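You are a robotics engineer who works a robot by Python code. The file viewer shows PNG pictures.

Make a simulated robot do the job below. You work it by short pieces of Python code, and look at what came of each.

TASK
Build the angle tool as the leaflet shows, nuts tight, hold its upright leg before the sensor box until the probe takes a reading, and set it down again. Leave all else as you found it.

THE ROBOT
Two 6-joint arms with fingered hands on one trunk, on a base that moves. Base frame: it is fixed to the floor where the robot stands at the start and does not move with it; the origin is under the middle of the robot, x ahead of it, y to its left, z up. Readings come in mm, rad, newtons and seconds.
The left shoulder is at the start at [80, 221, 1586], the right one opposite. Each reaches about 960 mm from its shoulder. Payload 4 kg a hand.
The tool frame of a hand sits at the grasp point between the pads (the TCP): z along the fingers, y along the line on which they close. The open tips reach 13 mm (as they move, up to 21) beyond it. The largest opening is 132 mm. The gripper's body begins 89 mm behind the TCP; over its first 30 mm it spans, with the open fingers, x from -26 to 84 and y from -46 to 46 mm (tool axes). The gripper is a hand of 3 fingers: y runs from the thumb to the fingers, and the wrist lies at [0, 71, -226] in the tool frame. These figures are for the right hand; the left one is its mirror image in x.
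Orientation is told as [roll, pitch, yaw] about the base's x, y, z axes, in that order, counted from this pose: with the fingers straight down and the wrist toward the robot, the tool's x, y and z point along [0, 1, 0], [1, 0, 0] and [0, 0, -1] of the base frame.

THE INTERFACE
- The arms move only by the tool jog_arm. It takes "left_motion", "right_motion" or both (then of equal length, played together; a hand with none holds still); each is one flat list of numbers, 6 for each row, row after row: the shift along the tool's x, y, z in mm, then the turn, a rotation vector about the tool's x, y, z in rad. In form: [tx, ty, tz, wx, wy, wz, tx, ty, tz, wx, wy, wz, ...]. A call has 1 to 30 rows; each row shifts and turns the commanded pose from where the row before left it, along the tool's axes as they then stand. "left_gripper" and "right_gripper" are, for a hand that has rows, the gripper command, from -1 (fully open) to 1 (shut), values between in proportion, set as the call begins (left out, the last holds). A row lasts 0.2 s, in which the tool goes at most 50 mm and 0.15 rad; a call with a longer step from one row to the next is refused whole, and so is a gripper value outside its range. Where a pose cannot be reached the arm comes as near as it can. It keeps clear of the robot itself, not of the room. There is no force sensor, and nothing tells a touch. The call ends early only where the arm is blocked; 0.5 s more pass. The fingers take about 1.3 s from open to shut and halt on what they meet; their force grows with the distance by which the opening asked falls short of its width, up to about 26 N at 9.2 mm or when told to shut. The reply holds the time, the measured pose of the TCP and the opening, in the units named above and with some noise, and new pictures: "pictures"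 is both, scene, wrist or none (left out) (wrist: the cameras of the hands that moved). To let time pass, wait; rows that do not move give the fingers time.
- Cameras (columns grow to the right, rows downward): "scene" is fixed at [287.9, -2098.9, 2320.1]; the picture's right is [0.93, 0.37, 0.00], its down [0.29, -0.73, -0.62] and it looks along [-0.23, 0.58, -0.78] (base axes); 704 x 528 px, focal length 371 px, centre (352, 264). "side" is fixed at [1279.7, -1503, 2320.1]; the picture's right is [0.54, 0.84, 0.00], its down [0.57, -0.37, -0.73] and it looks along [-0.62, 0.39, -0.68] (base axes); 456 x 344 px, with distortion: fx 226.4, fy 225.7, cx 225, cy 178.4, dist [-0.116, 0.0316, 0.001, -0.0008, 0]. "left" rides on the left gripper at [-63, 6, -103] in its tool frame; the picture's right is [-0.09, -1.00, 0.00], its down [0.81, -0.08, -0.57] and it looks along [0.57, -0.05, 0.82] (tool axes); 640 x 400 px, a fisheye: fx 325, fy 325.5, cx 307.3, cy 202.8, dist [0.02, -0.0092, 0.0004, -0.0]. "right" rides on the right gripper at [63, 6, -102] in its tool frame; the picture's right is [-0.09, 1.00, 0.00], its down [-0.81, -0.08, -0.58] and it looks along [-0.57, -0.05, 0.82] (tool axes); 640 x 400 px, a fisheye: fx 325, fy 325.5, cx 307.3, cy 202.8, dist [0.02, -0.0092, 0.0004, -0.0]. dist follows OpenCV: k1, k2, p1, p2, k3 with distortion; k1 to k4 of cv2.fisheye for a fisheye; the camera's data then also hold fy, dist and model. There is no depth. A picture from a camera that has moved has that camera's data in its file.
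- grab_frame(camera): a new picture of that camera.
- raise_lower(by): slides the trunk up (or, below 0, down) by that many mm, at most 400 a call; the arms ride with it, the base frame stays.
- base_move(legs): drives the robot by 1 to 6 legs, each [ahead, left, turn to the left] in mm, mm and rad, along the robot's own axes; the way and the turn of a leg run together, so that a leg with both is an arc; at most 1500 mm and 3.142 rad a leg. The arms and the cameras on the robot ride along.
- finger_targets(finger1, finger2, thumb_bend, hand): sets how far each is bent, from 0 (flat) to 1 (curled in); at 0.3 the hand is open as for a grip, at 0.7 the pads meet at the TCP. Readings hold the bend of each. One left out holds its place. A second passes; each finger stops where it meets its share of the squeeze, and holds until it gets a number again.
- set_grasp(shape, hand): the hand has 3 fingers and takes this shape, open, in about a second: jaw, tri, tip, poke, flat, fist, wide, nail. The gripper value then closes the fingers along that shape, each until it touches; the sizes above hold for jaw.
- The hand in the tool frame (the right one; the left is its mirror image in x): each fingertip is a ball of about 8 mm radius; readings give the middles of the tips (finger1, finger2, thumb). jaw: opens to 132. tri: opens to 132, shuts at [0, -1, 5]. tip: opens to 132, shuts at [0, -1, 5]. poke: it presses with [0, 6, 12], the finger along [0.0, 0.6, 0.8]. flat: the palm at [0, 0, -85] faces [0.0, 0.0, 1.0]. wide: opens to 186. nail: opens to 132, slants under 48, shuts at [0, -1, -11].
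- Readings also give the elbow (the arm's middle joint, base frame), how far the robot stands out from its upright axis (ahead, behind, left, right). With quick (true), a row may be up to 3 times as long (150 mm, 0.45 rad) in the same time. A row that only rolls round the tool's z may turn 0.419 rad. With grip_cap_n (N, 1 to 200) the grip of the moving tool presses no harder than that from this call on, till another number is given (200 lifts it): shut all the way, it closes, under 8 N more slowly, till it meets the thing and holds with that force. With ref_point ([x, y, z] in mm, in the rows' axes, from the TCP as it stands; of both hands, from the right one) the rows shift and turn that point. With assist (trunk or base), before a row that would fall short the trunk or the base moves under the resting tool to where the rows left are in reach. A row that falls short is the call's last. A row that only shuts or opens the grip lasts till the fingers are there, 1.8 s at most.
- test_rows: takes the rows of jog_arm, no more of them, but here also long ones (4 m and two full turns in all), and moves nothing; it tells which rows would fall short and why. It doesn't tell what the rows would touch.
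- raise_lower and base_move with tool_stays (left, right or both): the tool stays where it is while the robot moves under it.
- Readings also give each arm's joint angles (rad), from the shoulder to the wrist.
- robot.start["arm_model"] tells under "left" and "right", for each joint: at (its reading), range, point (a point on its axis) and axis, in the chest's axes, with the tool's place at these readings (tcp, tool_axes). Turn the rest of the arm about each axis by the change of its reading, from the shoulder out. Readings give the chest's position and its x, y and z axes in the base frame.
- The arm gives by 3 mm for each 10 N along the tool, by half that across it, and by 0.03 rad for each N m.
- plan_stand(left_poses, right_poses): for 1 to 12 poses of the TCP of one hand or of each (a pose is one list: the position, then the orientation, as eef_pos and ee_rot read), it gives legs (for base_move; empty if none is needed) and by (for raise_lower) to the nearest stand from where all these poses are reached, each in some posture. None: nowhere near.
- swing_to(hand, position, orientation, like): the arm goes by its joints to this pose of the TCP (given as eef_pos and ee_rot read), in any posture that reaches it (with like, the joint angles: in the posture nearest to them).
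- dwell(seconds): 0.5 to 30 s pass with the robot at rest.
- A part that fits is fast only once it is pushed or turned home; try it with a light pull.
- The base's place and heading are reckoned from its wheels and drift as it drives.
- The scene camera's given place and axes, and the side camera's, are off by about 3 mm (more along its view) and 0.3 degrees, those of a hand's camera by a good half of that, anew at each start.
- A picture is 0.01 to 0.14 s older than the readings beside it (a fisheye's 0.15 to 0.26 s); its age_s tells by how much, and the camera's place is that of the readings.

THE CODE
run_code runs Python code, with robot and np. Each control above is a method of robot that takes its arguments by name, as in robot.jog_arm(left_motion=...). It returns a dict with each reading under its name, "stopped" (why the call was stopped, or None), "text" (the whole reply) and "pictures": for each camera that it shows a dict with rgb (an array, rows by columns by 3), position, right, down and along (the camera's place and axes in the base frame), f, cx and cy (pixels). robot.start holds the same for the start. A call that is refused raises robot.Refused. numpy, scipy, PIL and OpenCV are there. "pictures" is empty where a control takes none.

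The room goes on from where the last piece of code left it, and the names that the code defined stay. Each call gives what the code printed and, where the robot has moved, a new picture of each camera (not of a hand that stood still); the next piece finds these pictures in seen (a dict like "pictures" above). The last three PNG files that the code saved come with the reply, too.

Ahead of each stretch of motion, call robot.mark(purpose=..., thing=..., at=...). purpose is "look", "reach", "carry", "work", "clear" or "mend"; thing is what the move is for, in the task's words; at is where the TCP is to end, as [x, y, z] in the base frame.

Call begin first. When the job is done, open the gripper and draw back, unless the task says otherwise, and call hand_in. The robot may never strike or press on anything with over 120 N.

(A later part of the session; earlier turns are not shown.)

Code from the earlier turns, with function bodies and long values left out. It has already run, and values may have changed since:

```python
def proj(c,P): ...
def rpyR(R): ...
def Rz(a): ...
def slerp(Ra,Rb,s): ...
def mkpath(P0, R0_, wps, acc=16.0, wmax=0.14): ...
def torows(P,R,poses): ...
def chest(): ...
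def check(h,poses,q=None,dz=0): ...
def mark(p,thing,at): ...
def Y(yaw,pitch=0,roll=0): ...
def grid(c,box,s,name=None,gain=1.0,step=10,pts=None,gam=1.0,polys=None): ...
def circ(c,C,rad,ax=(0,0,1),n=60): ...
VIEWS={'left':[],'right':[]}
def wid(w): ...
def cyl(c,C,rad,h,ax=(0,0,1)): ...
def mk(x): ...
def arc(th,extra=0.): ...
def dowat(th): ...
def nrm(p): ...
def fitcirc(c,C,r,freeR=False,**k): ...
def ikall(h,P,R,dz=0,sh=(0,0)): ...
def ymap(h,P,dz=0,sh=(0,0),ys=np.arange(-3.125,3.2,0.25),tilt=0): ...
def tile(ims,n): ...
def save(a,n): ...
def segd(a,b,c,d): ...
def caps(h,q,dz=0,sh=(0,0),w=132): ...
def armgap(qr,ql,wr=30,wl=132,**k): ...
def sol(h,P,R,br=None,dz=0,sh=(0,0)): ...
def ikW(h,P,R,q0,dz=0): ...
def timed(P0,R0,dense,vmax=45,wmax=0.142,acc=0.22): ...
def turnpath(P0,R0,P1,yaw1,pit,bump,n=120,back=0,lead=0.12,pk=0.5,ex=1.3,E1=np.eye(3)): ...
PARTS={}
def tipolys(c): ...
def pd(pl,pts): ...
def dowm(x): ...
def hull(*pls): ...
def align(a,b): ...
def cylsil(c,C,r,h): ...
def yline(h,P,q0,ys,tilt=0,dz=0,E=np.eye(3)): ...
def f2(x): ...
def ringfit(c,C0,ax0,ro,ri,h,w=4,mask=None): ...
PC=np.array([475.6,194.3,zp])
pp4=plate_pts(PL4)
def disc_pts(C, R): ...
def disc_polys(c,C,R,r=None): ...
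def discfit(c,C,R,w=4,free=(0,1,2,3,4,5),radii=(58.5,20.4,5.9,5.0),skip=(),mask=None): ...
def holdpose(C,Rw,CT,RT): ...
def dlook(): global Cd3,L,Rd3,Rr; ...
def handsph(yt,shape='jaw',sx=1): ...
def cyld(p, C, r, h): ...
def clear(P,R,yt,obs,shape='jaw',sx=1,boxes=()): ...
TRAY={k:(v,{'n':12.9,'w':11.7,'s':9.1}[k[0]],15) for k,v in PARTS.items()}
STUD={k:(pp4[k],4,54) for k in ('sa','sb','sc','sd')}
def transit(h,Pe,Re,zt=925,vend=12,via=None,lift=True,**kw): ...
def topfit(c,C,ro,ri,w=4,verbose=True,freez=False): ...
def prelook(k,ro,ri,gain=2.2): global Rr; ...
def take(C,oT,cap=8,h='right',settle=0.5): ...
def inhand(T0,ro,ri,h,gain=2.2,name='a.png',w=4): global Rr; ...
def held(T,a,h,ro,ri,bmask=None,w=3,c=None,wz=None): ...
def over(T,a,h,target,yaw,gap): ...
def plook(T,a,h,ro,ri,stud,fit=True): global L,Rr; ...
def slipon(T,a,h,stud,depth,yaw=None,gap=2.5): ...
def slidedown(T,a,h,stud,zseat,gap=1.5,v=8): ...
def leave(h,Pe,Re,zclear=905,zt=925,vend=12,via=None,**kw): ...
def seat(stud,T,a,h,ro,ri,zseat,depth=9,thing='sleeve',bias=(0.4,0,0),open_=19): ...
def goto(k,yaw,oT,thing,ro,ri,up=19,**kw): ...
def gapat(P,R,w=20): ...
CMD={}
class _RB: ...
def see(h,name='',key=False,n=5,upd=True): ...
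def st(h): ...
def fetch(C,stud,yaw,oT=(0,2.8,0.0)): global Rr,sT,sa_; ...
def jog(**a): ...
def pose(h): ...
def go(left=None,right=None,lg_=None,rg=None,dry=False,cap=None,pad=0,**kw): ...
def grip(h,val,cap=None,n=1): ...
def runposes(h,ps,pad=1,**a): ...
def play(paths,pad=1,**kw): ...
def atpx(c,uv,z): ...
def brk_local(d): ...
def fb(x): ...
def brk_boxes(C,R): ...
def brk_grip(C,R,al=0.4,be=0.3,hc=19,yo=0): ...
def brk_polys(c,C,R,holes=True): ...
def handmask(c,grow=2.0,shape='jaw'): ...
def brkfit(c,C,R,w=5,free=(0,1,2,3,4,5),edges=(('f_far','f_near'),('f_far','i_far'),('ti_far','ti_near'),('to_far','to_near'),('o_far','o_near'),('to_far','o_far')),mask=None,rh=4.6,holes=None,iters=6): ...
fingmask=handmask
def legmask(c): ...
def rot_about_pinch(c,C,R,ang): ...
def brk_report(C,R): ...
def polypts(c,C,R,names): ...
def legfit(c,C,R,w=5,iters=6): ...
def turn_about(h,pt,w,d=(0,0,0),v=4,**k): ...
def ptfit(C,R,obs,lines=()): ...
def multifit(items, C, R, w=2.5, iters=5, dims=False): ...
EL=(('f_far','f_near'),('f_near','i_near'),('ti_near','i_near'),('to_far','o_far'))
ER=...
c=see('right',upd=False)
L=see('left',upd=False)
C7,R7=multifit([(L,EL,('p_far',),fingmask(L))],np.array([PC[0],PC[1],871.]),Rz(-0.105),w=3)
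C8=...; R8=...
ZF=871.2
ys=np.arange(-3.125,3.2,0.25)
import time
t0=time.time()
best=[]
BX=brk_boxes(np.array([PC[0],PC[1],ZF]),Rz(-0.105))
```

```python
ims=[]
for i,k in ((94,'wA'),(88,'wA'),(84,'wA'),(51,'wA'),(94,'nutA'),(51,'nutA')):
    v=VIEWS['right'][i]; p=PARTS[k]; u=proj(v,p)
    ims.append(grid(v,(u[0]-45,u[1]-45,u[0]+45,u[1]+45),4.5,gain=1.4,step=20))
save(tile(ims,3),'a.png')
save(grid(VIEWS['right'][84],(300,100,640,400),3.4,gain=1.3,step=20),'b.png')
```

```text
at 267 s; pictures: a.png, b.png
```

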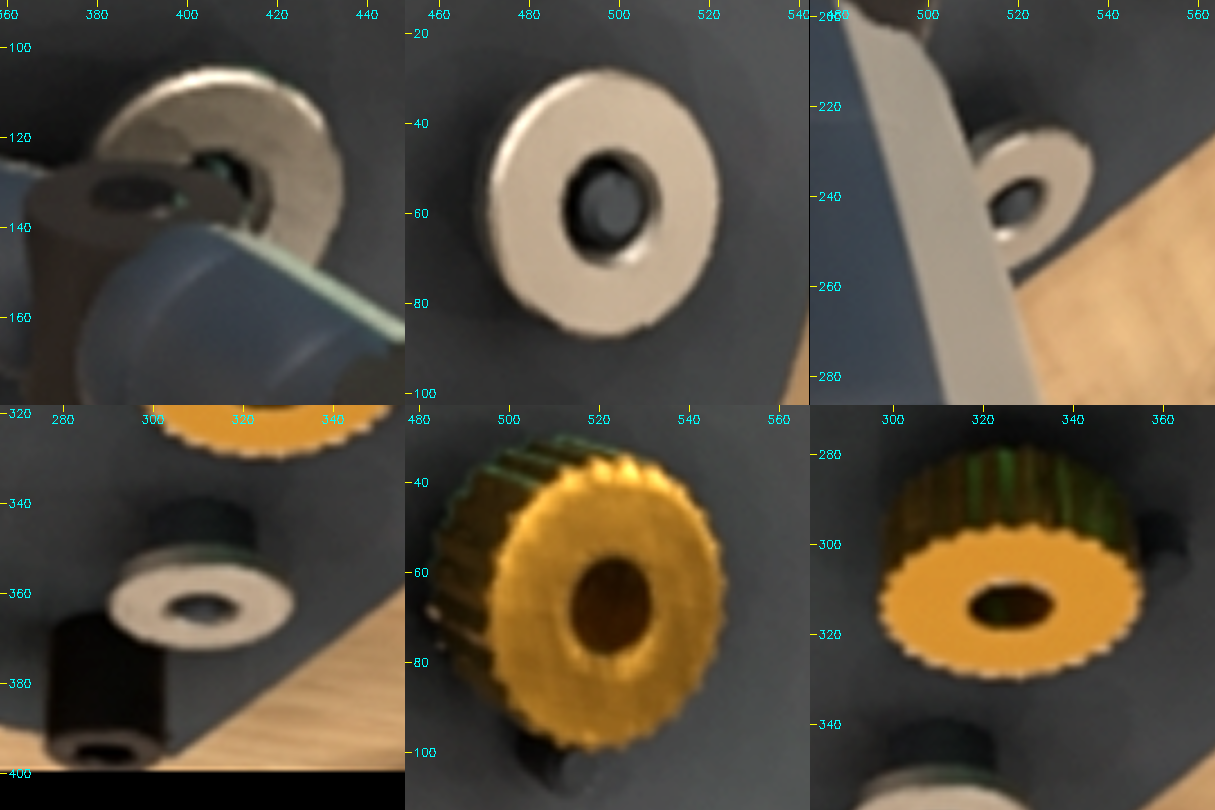

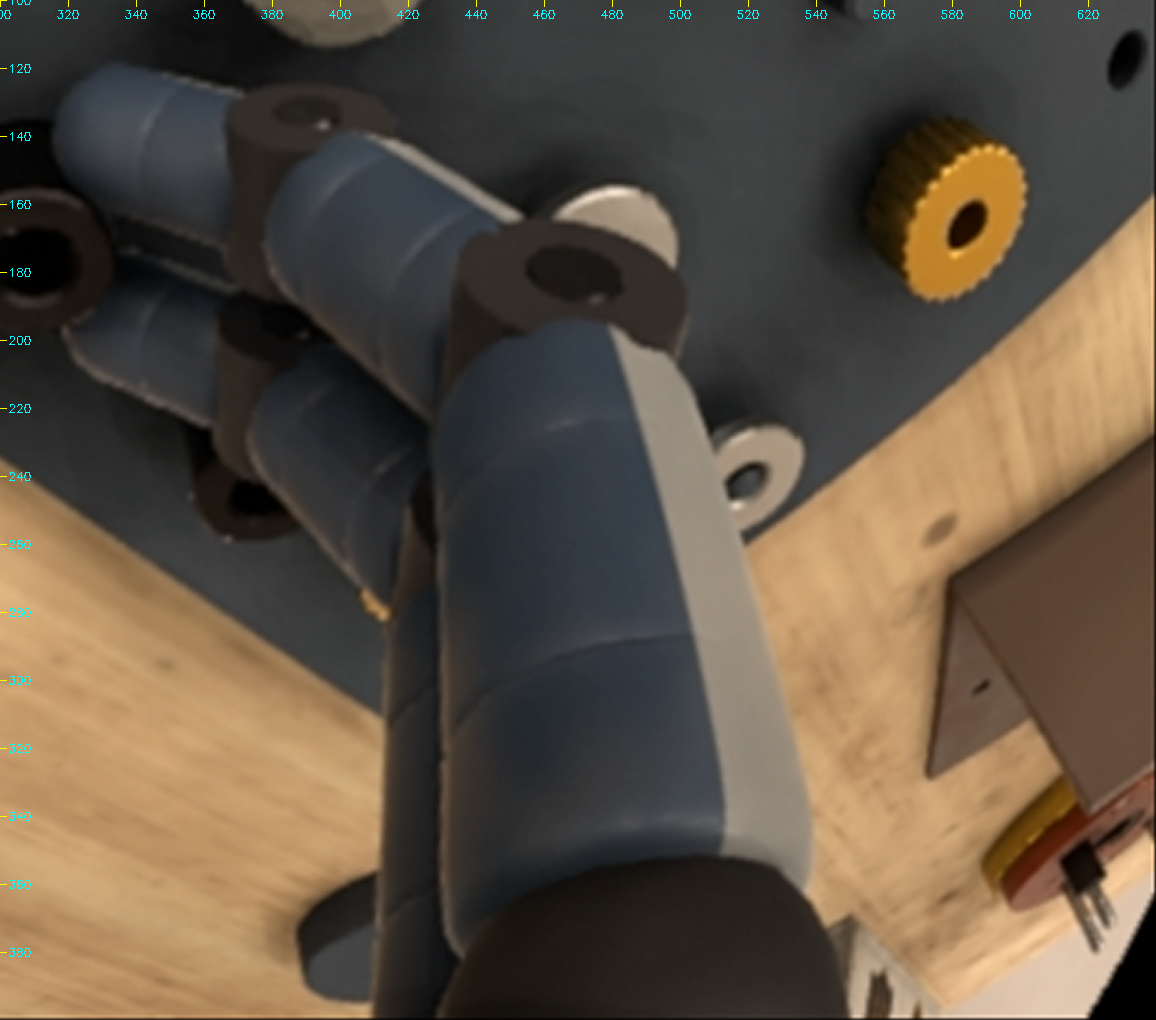

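```python
for k in ('sA','sB','sC','sD'): TRAY.pop(k,None)
for k in ('wA','wB','wC','wD'): PARTS[k][2]=849.05
WT=3.0
BX=brk_boxes(np.array([PC[0],PC[1],ZF]),Rz(-0.105))
def pathclear(ps,yt,obs,boxes,shape='jaw',sx=1,sub=4):
    out=[]
    for (a,ra),(b,rb) in zip(ps[:-1],ps[1:]):
        out.append(min(clear(a+(b-a)*t,slerp(ra,rb,t),yt,obs,shape,sx,boxes) for t in np.linspace(0,1,sub)))
    return [(round(d,1),k) for d,k in out]
oW=np.array([0,2.1,4.8-1.5])   # washer top centre in tool
YW=1.92
for k in ('wA','wB','wC','wD'):
    Pg=PARTS[k]-Y(YW)@oW; print(k,Pg,clear(Pg,Y(YW),26,{j:o for j,o in TRAY.items() if j!=k}),sol('right',Pg,Y(YW),-1)[1])
for k in ('sa','sb','sc','sd'):
    print(k,[yline('right',np.r_[pp4[k][:2],z],[-0.5,0.6,0,0.9,0.1,-1.5,-1.5],[2.3,2.1,2.0,1.9,1.8,1.7]) for z in (885,905,925)])
P,R=pose('right'); ey=Rz(-0.105)[:,1]
Pg=PARTS['wA']-Y(YW)@oW
w=[(P-ey*95+[0,0,62],R,35,40),(Pg+[0,0,70],Y(YW),45,35),(Pg+[0,0,17],Y(YW),12)]
ps=mkpath(P,R,w); print(len(ps),check('right',ps)); print(pathclear([(P,R)]+ps,24,{**STUD,**TRAY},BX))
```

```text
wA [ 544.349 -247.189  852.35 ] (8.231601368050985, 'wB') 0.4359598268377769
wB [ 543.165 -303.269  852.35 ] (6.017722027429818, 'wA') 0.510020605457286
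wC [ 541.736 -359.156  852.35 ] (5.8643514498278675, 'wB') 0.5846359652053872
wD [ 540.335 -415.267  852.35 ] (6.047512807784462, 'wC') 0.6584775537144079
sa ['2.3:0.22 2.1:0.14 2.0:0.10 1.9:0.06 1.8:0.03 1.7:0.01', '2.3:0.18 2.1:0.09 2.0:0.05 1.9:0.01 1.8:-0.03 1.7:-0.06', '2.3:0.14 2.1:0.04 2.0:-0.00 1.9:-0.04 1.8:-0.08 1.7:-0.11']
sb ['2.3:0.34 2.1:0.26 2.0:0.24 1.9:0.22 1.8:0.11 1.7:X', '2.3:0.28 2.1:0.20 2.0:0.17 1.9:0.14 1.8:0.12 1.7:0.12', '2.3:0.24 2.1:0.15 2.0:0.12 1.9:0.08 1.8:0.05 1.7:0.03']
sc ['2.3:0.26 2.1:0.16 2.0:0.12 1.9:0.08 1.8:0.04 1.7:-0.00', '2.3:0.22 2.1:0.12 2.0:0.07 1.9:0.03 1.8:-0.01 1.7:-0.05', '2.3:0.18 2.1:0.08 2.0:0.03 1.9:-0.02 1.8:-0.06 1.7:-0.10']
sd ['2.3:0.17 2.1:0.07 2.0:0.02 1.9:-0.03 1.8:-0.07 1.7:-0.11', '2.3:0.13 2.1:0.02 2.0:-0.03 1.9:-0.07 1.8:-0.12 1.7:-0.16', '2.3:0.09 2.1:-0.02 2.0:-0.07 1.9:-0.12 1.8:-0.16 1.7:-0.20']
17 {'margin': np.float64(0.26), 'err': np.float64(0.0), 'dq': np.float64(0.13), 'q': array([-0.1 ,  0.17,  0.  ,  1.65, -0.67, -1.61, -1.93])}
[(7.7, 'leg'), (7.8, 'leg'), (7.8, 'leg'), (7.8, 'leg'), (13.0, 'leg'), (37.8, 'leg'), (65.8, 'leg'), (99.0, 'leg'), (133.7, 'leg'), (104.8, 'wA'), (76.6, 'wA'), (61.3, 'wA'), (57.6, 'wA'), (40.2, 'wA'), (28.5, 'wA'), (18.5, 'wA'), (12.5, 'wA')]
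at 267 s; pictures: none, as the robot has not moved
```

```python
mark('reach','washer',Pg)
CMD['right']=(c['Pt']*0.5+CMD['right'][0]*0.5,CMD['right'][1],50.)
P,R=pose('right')
w=[(P-ey*95+[0,0,62],R,35,40),(Pg+[0,0,70],Y(YW),45,35),(Pg+[0,0,17],Y(YW),12)]
ps=mkpath(P,R,w); rows=torows(P,R,ps)
jog(right_motion=[round(float(x),5) for x in rows[:6].ravel()])
jog(right_motion=[round(float(x),5) for x in np.r_[rows[6:],np.zeros((1,6))].ravel()],right_gripper=wid(36)); st('right')
L=see('left'); grid(L,(125,195,345,350),5.5,'b.png',gain=1.6,step=10,polys=brk_polys(L,np.array([PC[0],PC[1],ZF]),Rz(-0.105)))
C=prelook('wA',11.7,4.9,gain=1.4)
```

```text
right t 272.4 P [ 545.2 -248.6  869.2] e [ 0.8 -1.4 -0.1] rpy [ 0.002 -0.007  1.926] w 35.4 stopped None
loc  420 rms 0.23 Pt [409.42 351.03 886.33] d [-0.   -0.34  0.86] rpy [ 0.351 -0.001 -2.306]
loc  267 rms 0.34 Pt [ 544.4  -247.79  870.13] d [-0.51  0.74  0.52] rpy [ 0.003 -0.005  1.926]
   err vs cmd [ 0.05 -0.6   0.78] [0.004 0.005 0.006]
edgefit [ 543.59 -245.42] rms 0.35
moved [-0.043 -0.203  0.   ] in tool [-0.133  2.402 21.091] [[12.4, 25.9, 4.6], [-11.0, 26.0, 5.8], [-0.3, -27.7, 3.4]]
at 272 s; pictures: scene, right, side, b.png, a.png
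```

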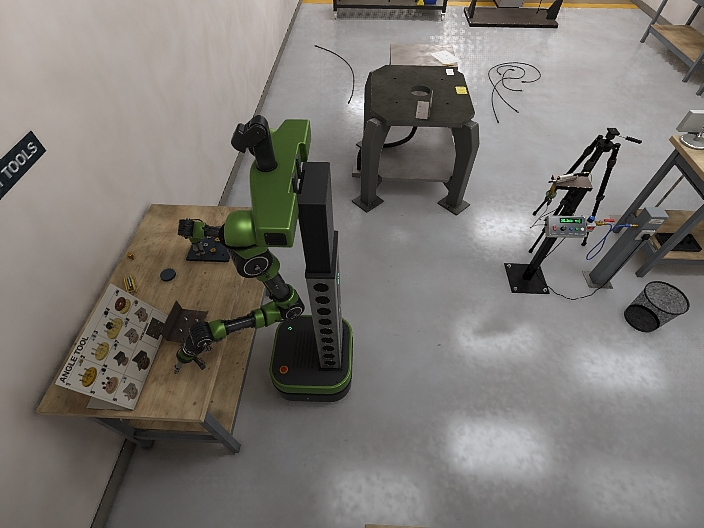

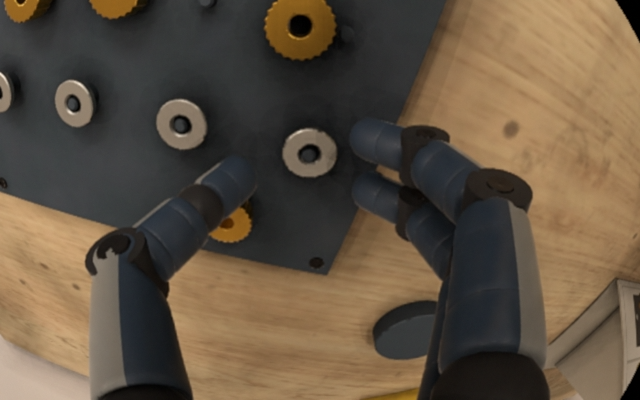

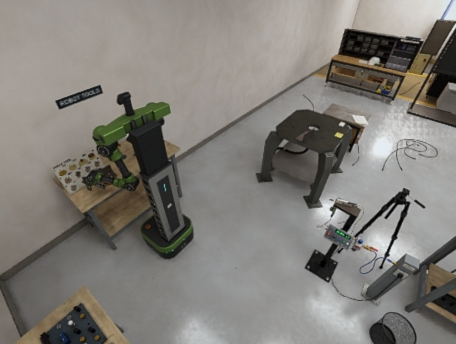

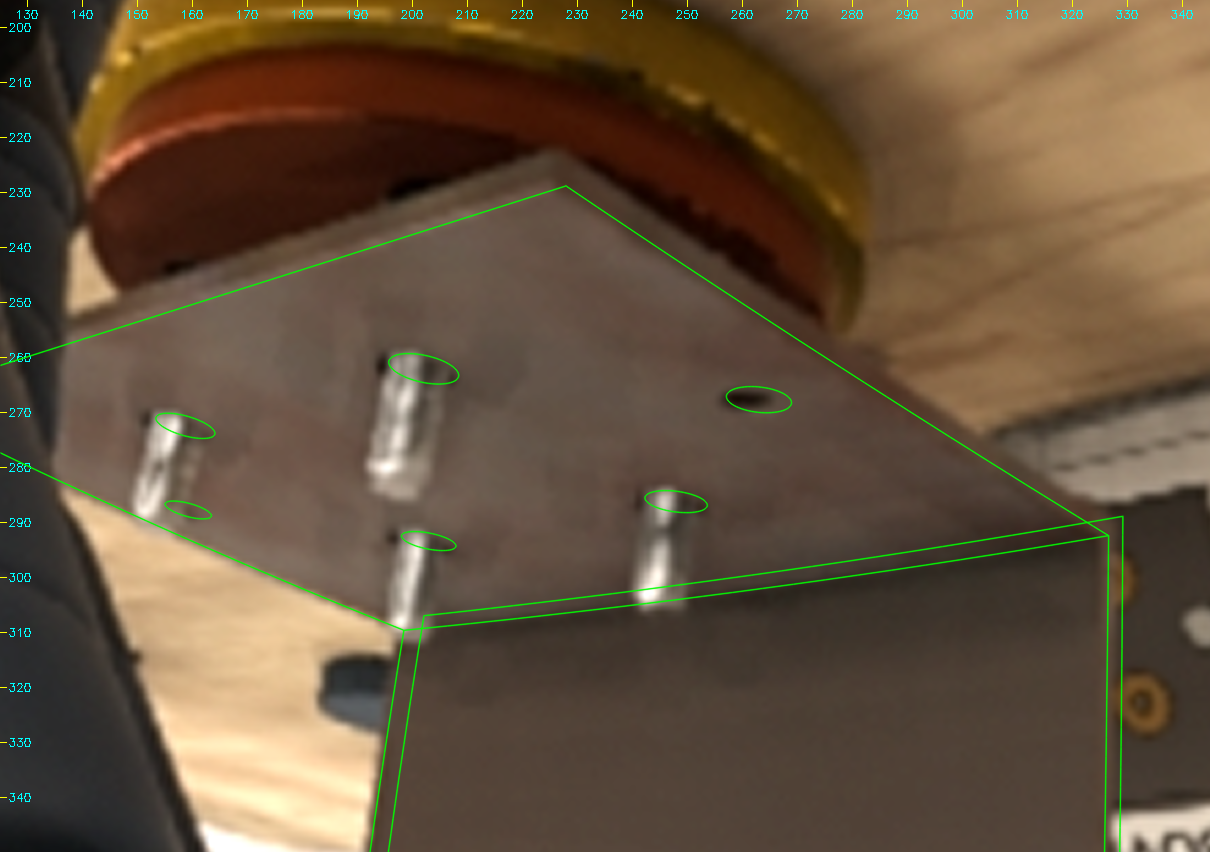

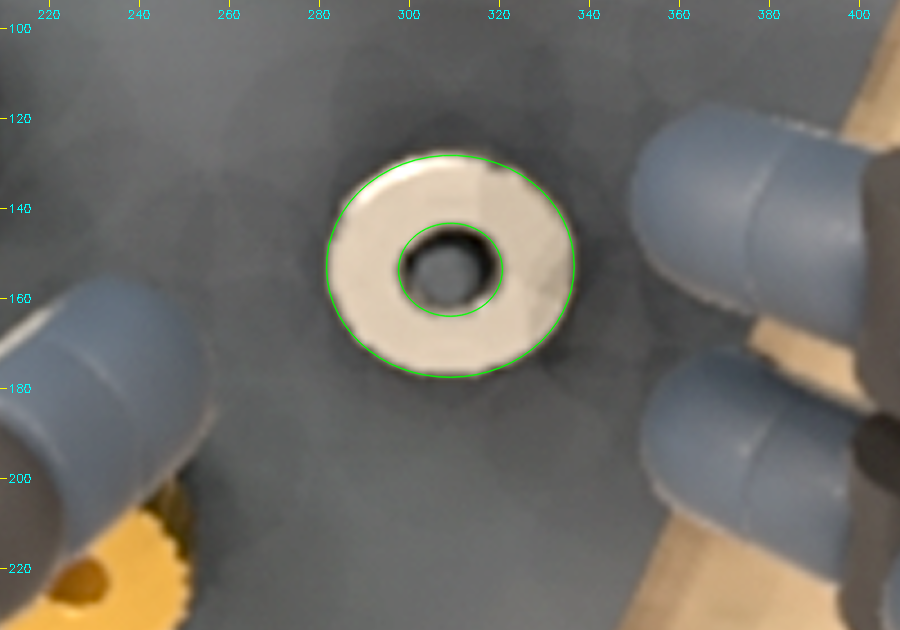

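```python
take(C,oW,cap=8,settle=0)
Rr=see('right',upd=False)
Cn=topfit(Rr,C,11.7,4.9,w=5); wT=Rr['Rt'].T@(Cn-Rr['Pt']); print('in hand',wT,Rr['tips'].tolist(),Cn-C)
u=proj(Rr,Cn); grid(Rr,(u[0]-70,u[1]-60,u[0]+70,u[1]+60),7,'a.png',1.4,gam=0.7,polys=[circ(Rr,Cn,11.7),circ(Rr,Cn,4.9)],step=20);
```

```text
right t 273.4 P [ 545.6 -247.7  851.9] e [ 1.3 -0.3 -0.5] rpy [ 0.002 -0.007  1.926] w 35.4 stopped None
right t 274.7 P [ 545.5 -247.7  851.7] e [ 1.2 -0.3 -0.6] rpy [ 0.001 -0.007  1.926] w 15.4 stopped None
[[11.7, 15.3, 5.4], [-12.1, 16.4, 4.5], [0.7, -16.2, 3.4]]
loc  278 rms 0.33 Pt [ 545.36 -248.16  852.32] d [-0.11 -0.98  0.55] rpy [ 0.002 -0.004  1.925]
edgefit [ 544.44 -246.49] rms 0.46
in hand [0.274 1.871 3.278] [[11.7, 15.3, 5.4], [-12.1, 16.4, 4.5], [0.7, -16.2, 3.4]] [ 0.857 -1.071  0.   ]
at 275 s; pictures: scene, right, side, a.png
```

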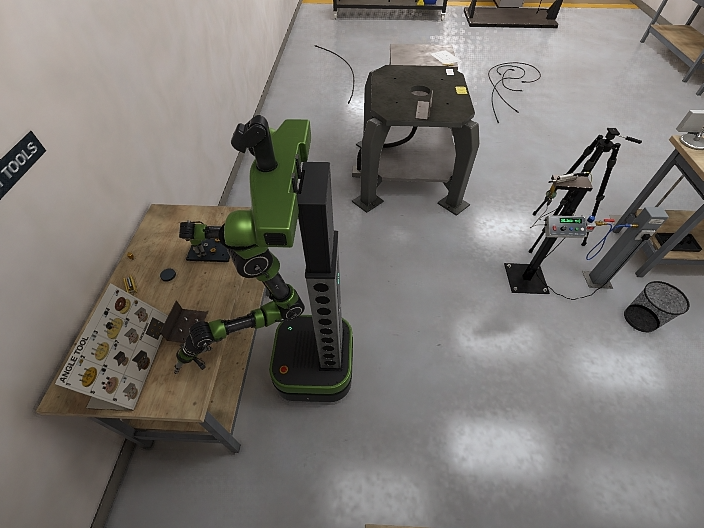

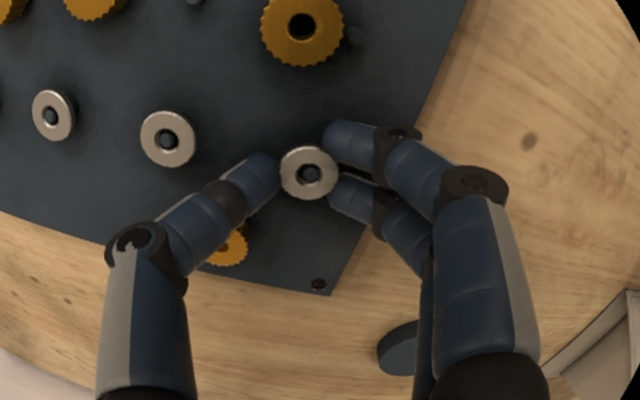

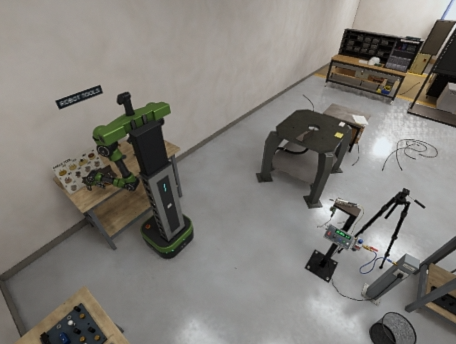

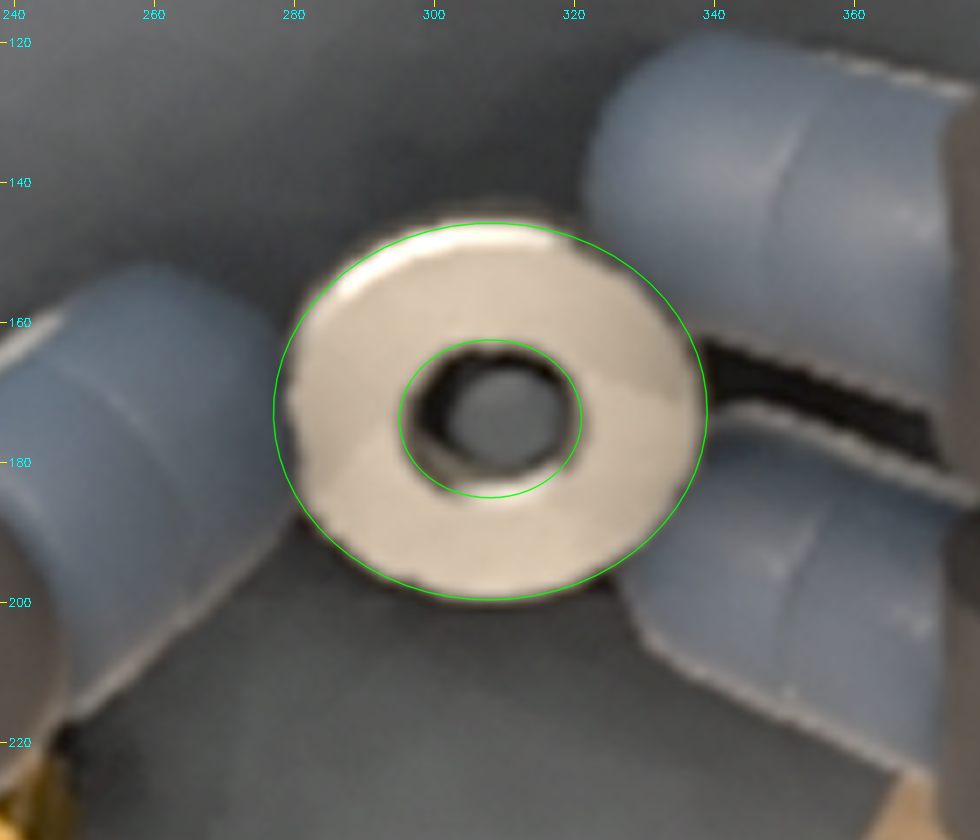

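```python
BIN=Rz(-0.105)
def carrypath(Pe,Re,zt,yt,obs,far,yvia=None,v0=8,vend=8):
    P,R=pose('right'); ye=rpyR(Re)[2]%(2*np.pi)
    w=[(P+[0,0,14],R,v0,6)]
    if far:
        w+=[(np.array([P[0]-8,P[1]+25,zt-8]),R,35,30),(np.r_[(PC[:2]+BIN[:2,:2]@[16,-125]),zt],Y(yvia or max(ye,2.05)),45,60),(np.r_[Pe[:2]-BIN[:2,0]*1,zt],Re,35,0.8*(zt-Pe[2]))]
    else:
        w+=[(np.array([P[0]-8,P[1]+25,zt-8]),R,35,30),(np.r_[(PC[:2]+BIN[:2,:2]@[-20,-130]),zt],slerp(R,Re,0.85),45,60),(np.r_[Pe[:2],zt],Re,35,0.8*(zt-Pe[2]))]
    w+=[(Pe,Re,vend)]
    ps=mkpath(P,R,w); ck=check('right',ps); pc=pathclear(ps[3:],yt,obs,BX)
    print(len(ps),ck,min(pc)); return w,ck,min(pc)
wa=np.array([0,0,-1.])
Pe,Re=over(wT,wa,WT,pp4['sb'],1.88,4)
w,ck,pc=carrypath(Pe,Re,916,16,{k:o for k,o in {**STUD,**TRAY}.items() if k not in ('wA','sb')},True)
```

```text
17 {'margin': np.float64(0.0), 'err': np.float64(0.0), 'dq': np.float64(0.21), 'q': array([-0.9 ,  0.89,  0.  ,  0.56, -0.59, -1.84, -1.03])} (9.6, 'leg')
at 275 s; pictures: none, as the robot has not moved
```

```python
def loc2(x,y,z): return np.r_[PC[:2]+BIN[:2,:2]@[x,y],z]
def carrypath(Pe,Re,zt,yt,obs,vias,v0=8,vend=8):
    P,R=pose('right')
    w=[(P+[0,0,14],R,v0,6),(np.array([P[0]-8,P[1]+25,zt-8]),R,35,30)]+[(loc2(x,y,zt),Y(yw),45,b) for x,y,yw,b in vias]
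    w+=[(np.r_[Pe[:2],zt],Re,35,0.8*(zt-Pe[2])),(Pe,Re,vend)]
    ps=mkpath(P,R,w); ck=check('right',ps); pc=pathclear(ps[3:],yt,obs,BX)
    print(len(ps),ck,min(pc),gapat(Pe,Re)); return w,ck,min(pc)
VIA={'sb':[(14,-120,2.25,50),(15,-30,2.13,25)],'sc':[(14,-120,2.25,50)],'sa':[(-20,-120,2.4,50)],'sd':[(-20,-120,2.45,50)]}
w,ck,pc=carrypath(Pe,Re,913,16,{k:o for k,o in {**STUD,**TRAY}.items() if k not in ('wA','sb')},VIA['sb'])
assert ck['margin']>0.03 and pc[0]>5
mark('carry','washer',Pe-[0,0,13])
go(right=w,pad=2)
def wlook(T,a,h,ro,ri,stud,gain=1.4):
    global Rr,L
    Rr=see('right'); L=see('left')
    Cn=topfit(Rr,Rr['Pt']+Rr['Rt']@T,ro,ri,w=3); T=Rr['Rt'].T@(Cn-Rr['Pt'])
    C=Cn; ax=Rr['Rt']@a; F=C-h*ax; print('T',T,'foot-stud',F-stud,'ax',ax)
    u=proj(Rr,C); cy=(0,255,255)
    A=grid(Rr,(u[0]-50,u[1]-65,u[0]+45,u[1]+40),7,None,gain,gam=0.7,polys=[circ(Rr,C,ro,ax),circ(Rr,C,ri,ax),(circ(Rr,stud,3),cy)],step=20)
    u=proj(L,stud)
    B=grid(L,(u[0]-32,u[1]-30,u[0]+32,u[1]+43),10,None,gain,gam=0.7,polys=cyl(L,F,ro,h,ax)+[(circ(L,stud,3),cy)])
    save(tile([A,B],2),'a.png'); return T
wT=wlook(wT,wa,WT,11.7,4.9,pp4['sb'])
```

```text
16 {'margin': np.float64(0.08), 'err': np.float64(0.0), 'dq': np.float64(0.25), 'q': array([-0.9 ,  0.89,  0.  ,  0.56, -0.59, -1.84, -1.03])} (9.6, 'leg') (np.float64(0.17), (82, 1, 2))
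right t 279.2 P [505.3 218.3 897.4] e [ 0.2  0.7 -1. ] rpy [ 0.002 -0.004  1.883] w 15.5 stopped None
loc  420 rms 0.21 Pt [506.24 218.15 896.93] d [ 1.48 -0.89 -1.19] rpy [ 0.002 -0.003  1.882]
   err vs cmd [ 1.13  0.49 -1.42] [0.002 0.003 0.002]
loc  420 rms 0.27 Pt [409.4  351.8  886.04] d [ 1.01  1.3  -0.56] rpy [ 0.352 -0.001 -2.306]
edgefit [505.87 220.31] rms 0.4
T [-0.315  2.163  3.278] foot-stud [1.581 0.958 2.582] ax [ 0.003 -0.002  1.   ]
at 279 s; pictures: scene, right, side, a.png
```

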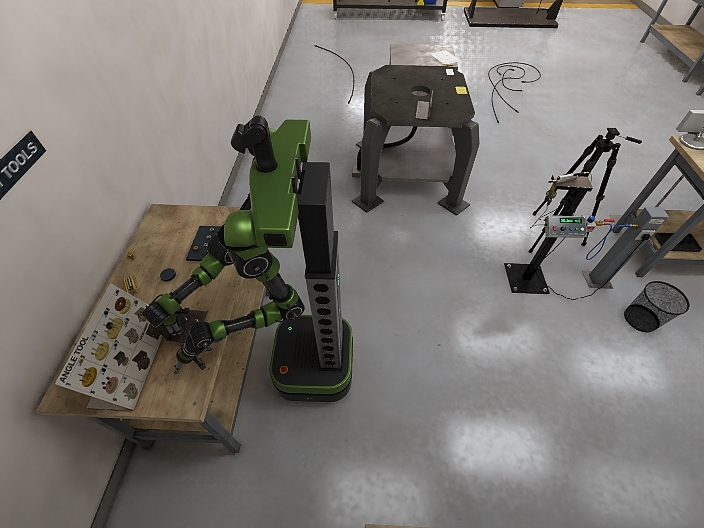

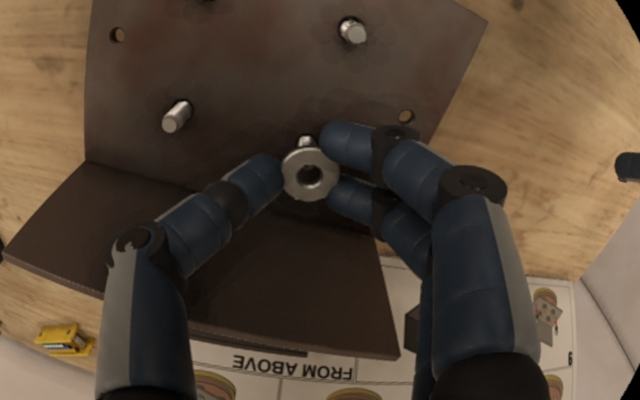

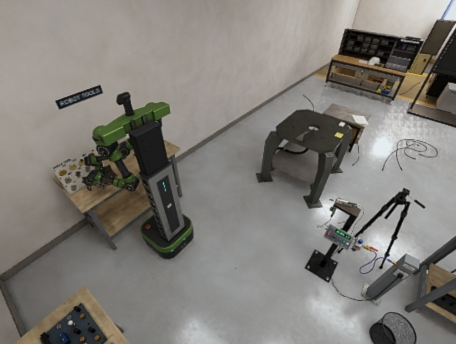

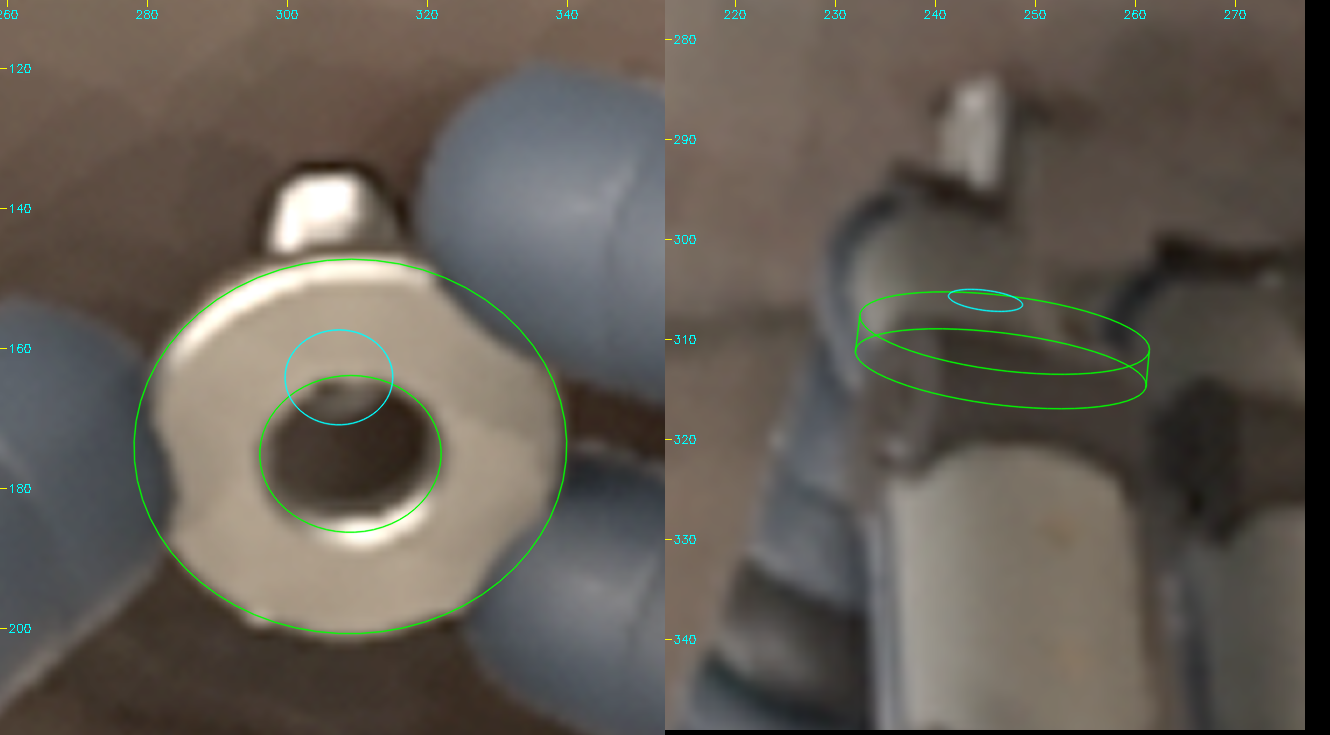

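```python
save(grid(Rr,(90,0,430,160),3.5,gain=1.5,step=20,polys=sum([cyl(Rr,np.r_[pp4[k][:2],ZF],4,888.1-ZF) for k in STUD],[])+brk_polys(Rr,np.array([PC[0],PC[1],ZF]),BIN)),'b.png')
def wslip(T,stud,bias=(0.3,0,0)):
    global Rr
    P,R=pose('right'); e=Rr['Pt']-P
    T2=T+np.array(bias); R=Y(rpyR(R)[2]); P1=stud+[0,0,2.0+WT]-R@T2-0.6*e
    P2=np.r_[P1[:2],ZF+16.3-0.6*e[2]]
    go(right=[(P1,R,3,0.8),(P2,R,3.5)],pad=2)
    Rr=see('right',upd=False); C=topfit(Rr,Rr['Pt']+Rr['Rt']@T,11.7,4.9,w=3); T3=Rr['Rt'].T@(C-Rr['Pt']); print('T3',T3,'top-stud',C-stud)
    u=proj(Rr,C); grid(Rr,(u[0]-60,u[1]-55,u[0]+60,u[1]+45),7,'a.png',1.4,gam=0.7,polys=[circ(Rr,C,11.7),(circ(Rr,stud,3),(0,255,255))],step=20)
    return np.linalg.norm(T3-T)<1.0 and np.hypot(*(C-stud)[:2])<1.5
print(wslip(wT,pp4['sb']))
```

```text
right t 280.4 P [503.  217.1 887.7] e [-1.7 -0.1 -0.1] rpy [ 0.002 -0.006  1.884] w 15.5 stopped None
loc  416 rms 0.23 Pt [504.79 216.43 887.97] d [ 1.96 -1.31  0.24] rpy [ 0.002 -0.005  1.882]
edgefit [504.4  218.68] rms 0.4
T3 [-0.329  2.253  3.278] top-stud [ 0.121 -0.675 -3.379]
True
at 280 s; pictures: scene, right, side, b.png, a.png
```

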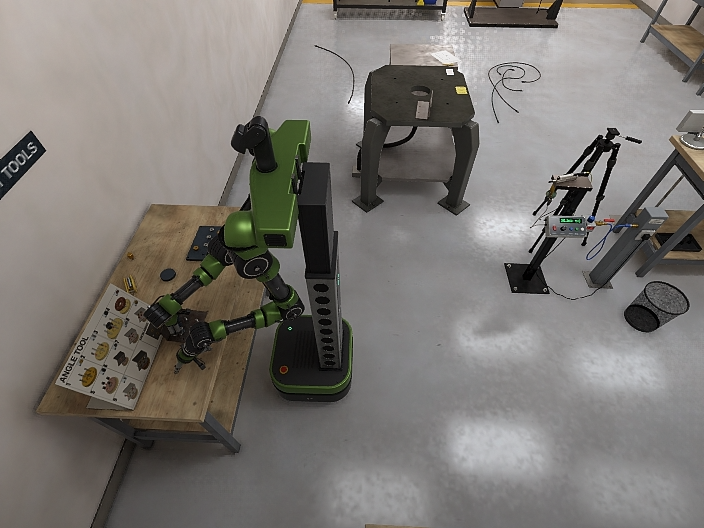

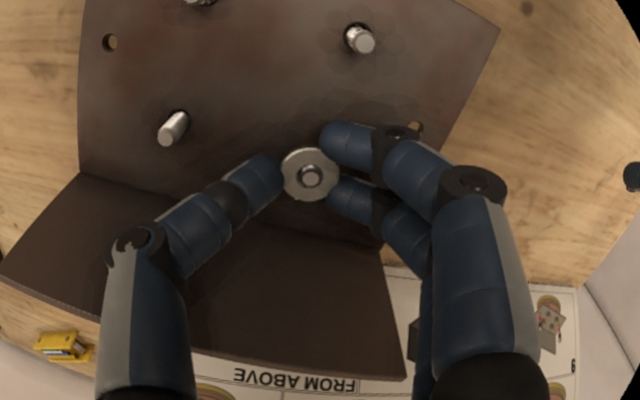

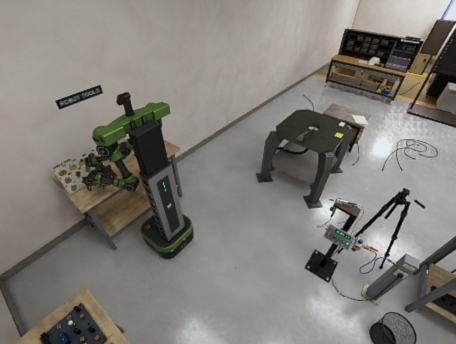

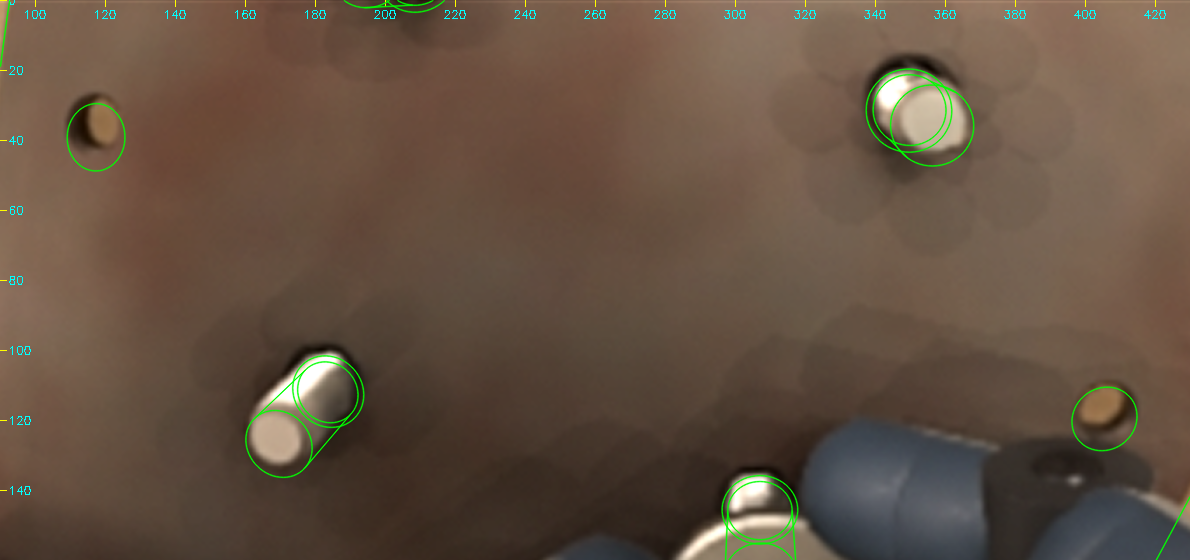

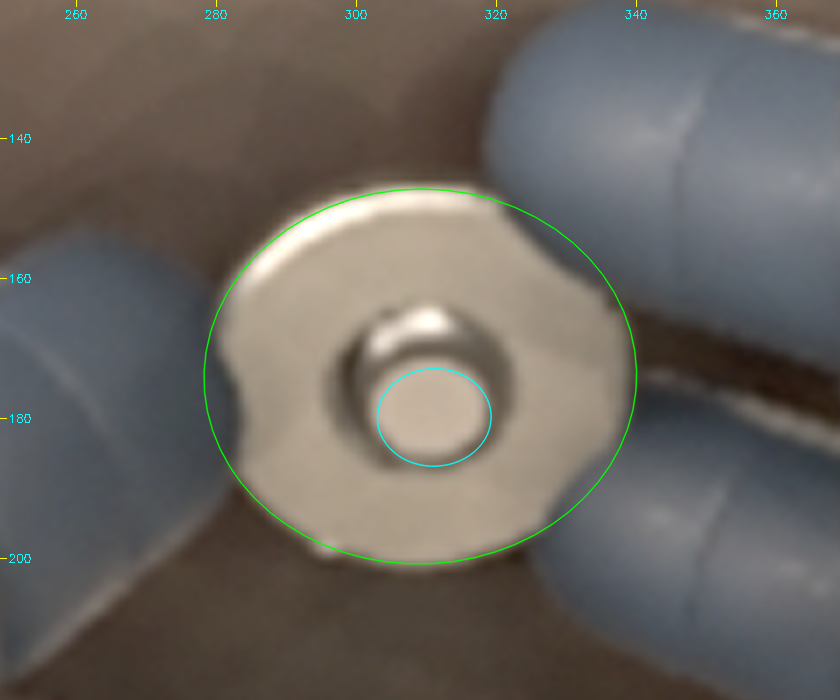

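```python
for k in STUD: pp4[k]=pp4[k]+[-0.4,-0.1,0]; STUD[k]=(pp4[k],4,54)
PCb=np.array([PC[0]-0.9,PC[1],ZF]); BX=brk_boxes(PCb,BIN)
def backpath(Pe,Re,zt,yt,obs,vias,vend=12):
    P,R=pose('right')
    w=[(np.r_[P[:2],zt],R,14,8)]+[(loc2(x,y,zt),Y(yw),45,b) for x,y,yw,b in vias[::-1]]
    w+=[(np.r_[Pe[0]-4,Pe[1]+12,zt-8],Re,45,30),(Pe+[0,0,6],Re,25,5),(Pe,Re,vend)]
    ps=mkpath(P,R,w); ck=check('right',ps); pc=pathclear([(P,R)]+ps,yt,obs,BX)
    print(len(ps),ck,min(pc[1:])); return w,ck,min(pc[1:])
def wnext(frm,k,yaw,thing='washer',oT=None,ro=11.7,ri=4.9,op=(25,36),zt=913,up=16,gain=1.4):
    global L
    oT=oW if oT is None else oT
    P,R=pose('right'); mark('clear',thing,P+[0,0,25]); grip('right',wid(op[0]),cap=15,n=1)
    Pg=PARTS[k]-Y(yaw)@oT
    w,ck,pc=backpath(Pg+[0,0,up],Y(yaw),zt,op[0]/2+8,{j:o for j,o in {**STUD,**TRAY}.items() if j not in (k,frm)},VIA[frm])
    assert ck['margin']>0.02 and pc[0]>1.4,(ck,pc)
    ps=mkpath(P,R,w); rows=torows(P,R,ps); n0=7
    mark('reach',thing,Pg)
    jog(right_motion=[round(float(x),5) for x in rows[:n0].ravel()]) if False else None
    go(right=w,rg=wid(op[1]),pad=1)
    L=see('left'); grid(L,(135,235,285,330),7,'b.png',gain=1.5,step=10)
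    return prelook(k,ro,ri,gain=gain)
TRAY.pop('wA')
C=wnext('sb','wB',1.95)
```

```text
right t 281.5 P [503.  217.1 887.8] e [-1.7 -0.1  0. ] rpy [ 0.002 -0.006  1.884] w 24.3 stopped None
[[12.1, 20.1, 4.9], [-12.6, 20.0, 5.4], [0.4, -21.4, 3.8]]
17 {'margin': np.float64(0.08), 'err': np.float64(0.0), 'dq': np.float64(0.24), 'q': array([ 0.03,  0.16,  0.  ,  1.66, -0.63, -1.51, -2.05])} (8.0, 'leg')
right t 286.2 P [ 543.3 -302.1  869. ] e [0.  1.1 0.6] rpy [-0.005 -0.003  1.955] w 35.9 stopped None
loc  420 rms 0.19 Pt [409.43 350.9  886.42] d [0.16 0.27 0.1 ] rpy [ 0.351 -0.001 -2.306]
loc  306 rms 0.39 Pt [ 543.89 -302.81  869.68] d [ 0.8  -1.32  0.49] rpy [-0.004  0.     1.954]
   err vs cmd [0.67 0.44 1.33] [ 0.001 -0.003  0.004]
edgefit [ 542.82 -301.21] rms 0.39
moved [0.376 0.084 0.   ] in tool [ 0.466  1.88  20.631] [[12.3, 25.9, 5.5], [-11.7, 25.9, 4.8], [-0.6, -26.7, 3.9]]
at 286 s; pictures: scene, right, side, b.png, a.png
```

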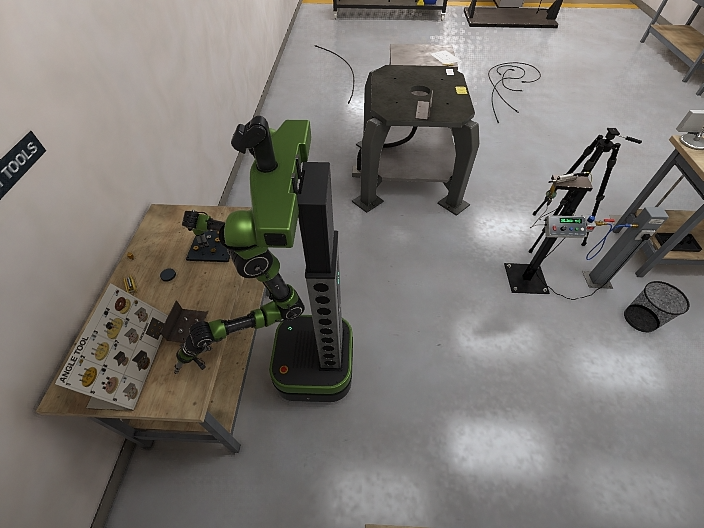

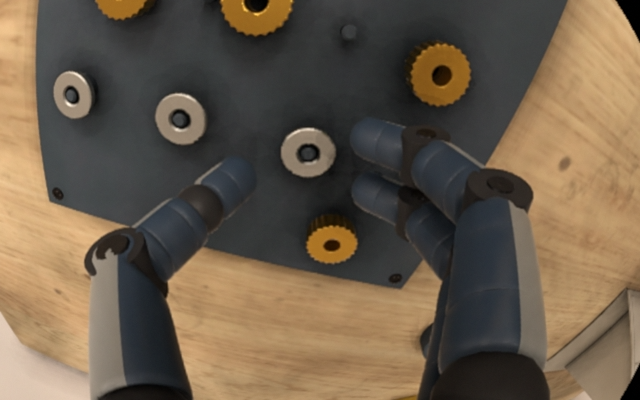

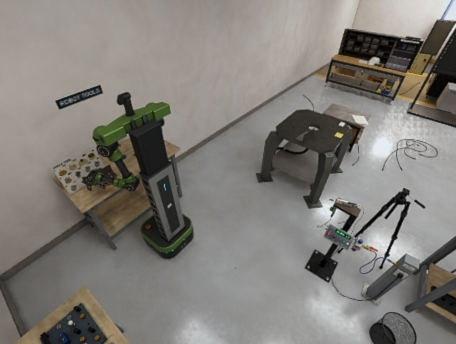

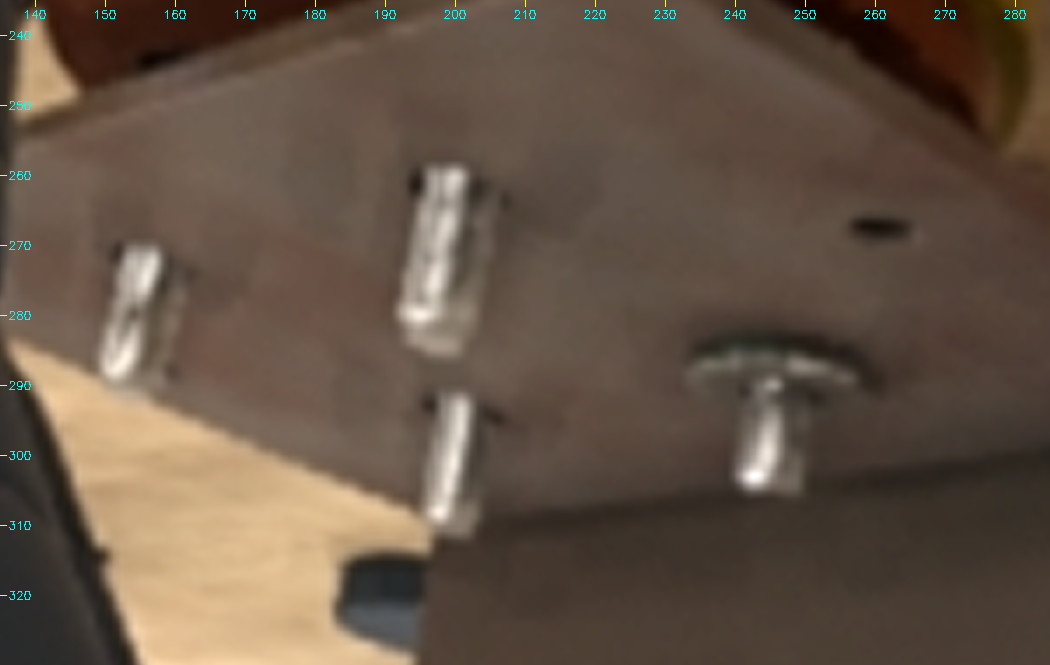

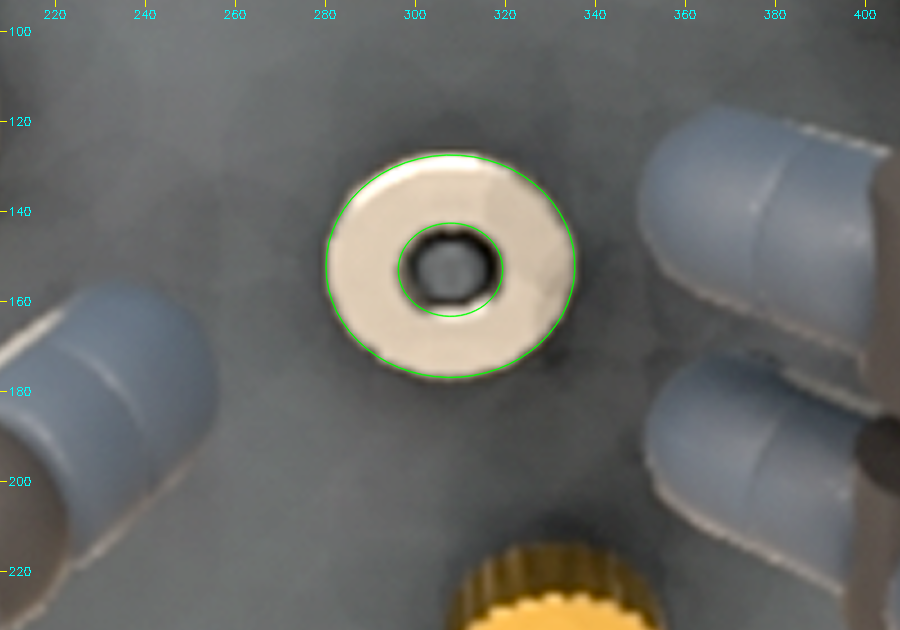

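```python
def wfetch(C,k,to,yaw,zt=913,mm=0.03):
    global wT,Rr
    take(C,oW,cap=8,settle=0)
    Rr=see('right',upd=False)
    Cn=topfit(Rr,C,11.7,4.9,w=5); wT=Rr['Rt'].T@(Cn-Rr['Pt']); print('in hand',wT,Rr['tips'].tolist(),Cn-C)
    assert abs(wT[2]-3.3)<1.6 and abs(wT[0])<2 and abs(wT[1]-2)<2
    Pe,Re=over(wT,wa,WT,pp4[to],yaw,4.5)
    w,ck,pc=carrypath(Pe,Re,zt,16,{j:o for j,o in {**STUD,**TRAY}.items() if j not in (k,to)},VIA[to])
    assert ck['margin']>mm and pc[0]>4
    TRAY.pop(k); mark('carry','washer',Pe-[0,0,13])
    go(right=w,pad=2)
    wT=wlook(wT,wa,WT,11.7,4.9,pp4[to])
VIA['sc']=[(14,-110,2.25,50)]
print(yline('right',np.r_[pp4['sc'][:2],909],[-0.5,0.6,0,0.9,0.1,-1.5,-1.5],[2.1,2.05,2.0,1.95]))
wfetch(C,'wB','sc',1.98,zt=909,mm=0.02)
```

```text
2.1:0.11 2.0:0.09 2.0:0.07 1.9:0.04
right t 287.2 P [ 541.5 -304.   851.7] e [-2.1 -0.9 -0.6] rpy [-0.003 -0.003  1.954] w 35.9 stopped None
right t 288.7 P [ 541.3 -303.6  851.8] e [-2.3 -0.5 -0.5] rpy [-0.003 -0.003  1.954] w 16.4 stopped None
[[11.9, 11.2, 6.1], [-11.5, 14.6, 4.8], [-0.2, -20.3, 4.0]]
loc  381 rms 0.35 Pt [ 541.61 -302.7   852.62] d [0.32 0.71 0.63] rpy [-0.003 -0.     1.954]
edgefit [ 543.62 -302.59] rms 0.39
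in hand [-1.9   -0.653  3.579] [[11.9, 11.2, 6.1], [-11.5, 14.6, 4.8], [-0.2, -20.3, 4.0]] [ 0.801 -1.374  0.   ]
Traceback (most recent call last):
  File "code192", line 15, in <module>
    wfetch(C,'wB','sc',1.98,zt=909,mm=0.02)
    ~~~~~~^^^^^^^^^^^^^^^^^^^^^^^^^^^^^^^^^
  File "code192", line 6, in wfetch
    assert abs(wT[2]-3.3)<1.6 and abs(wT[0])<2 and abs(wT[1]-2)<2
           ^^^^^^^^^^^^^^^^^^^^^^^^^^^^^^^^^^^^^^^^^^^^^^^^^^^^^^
AssertionError
at 289 s; pictures: scene, right, side
```

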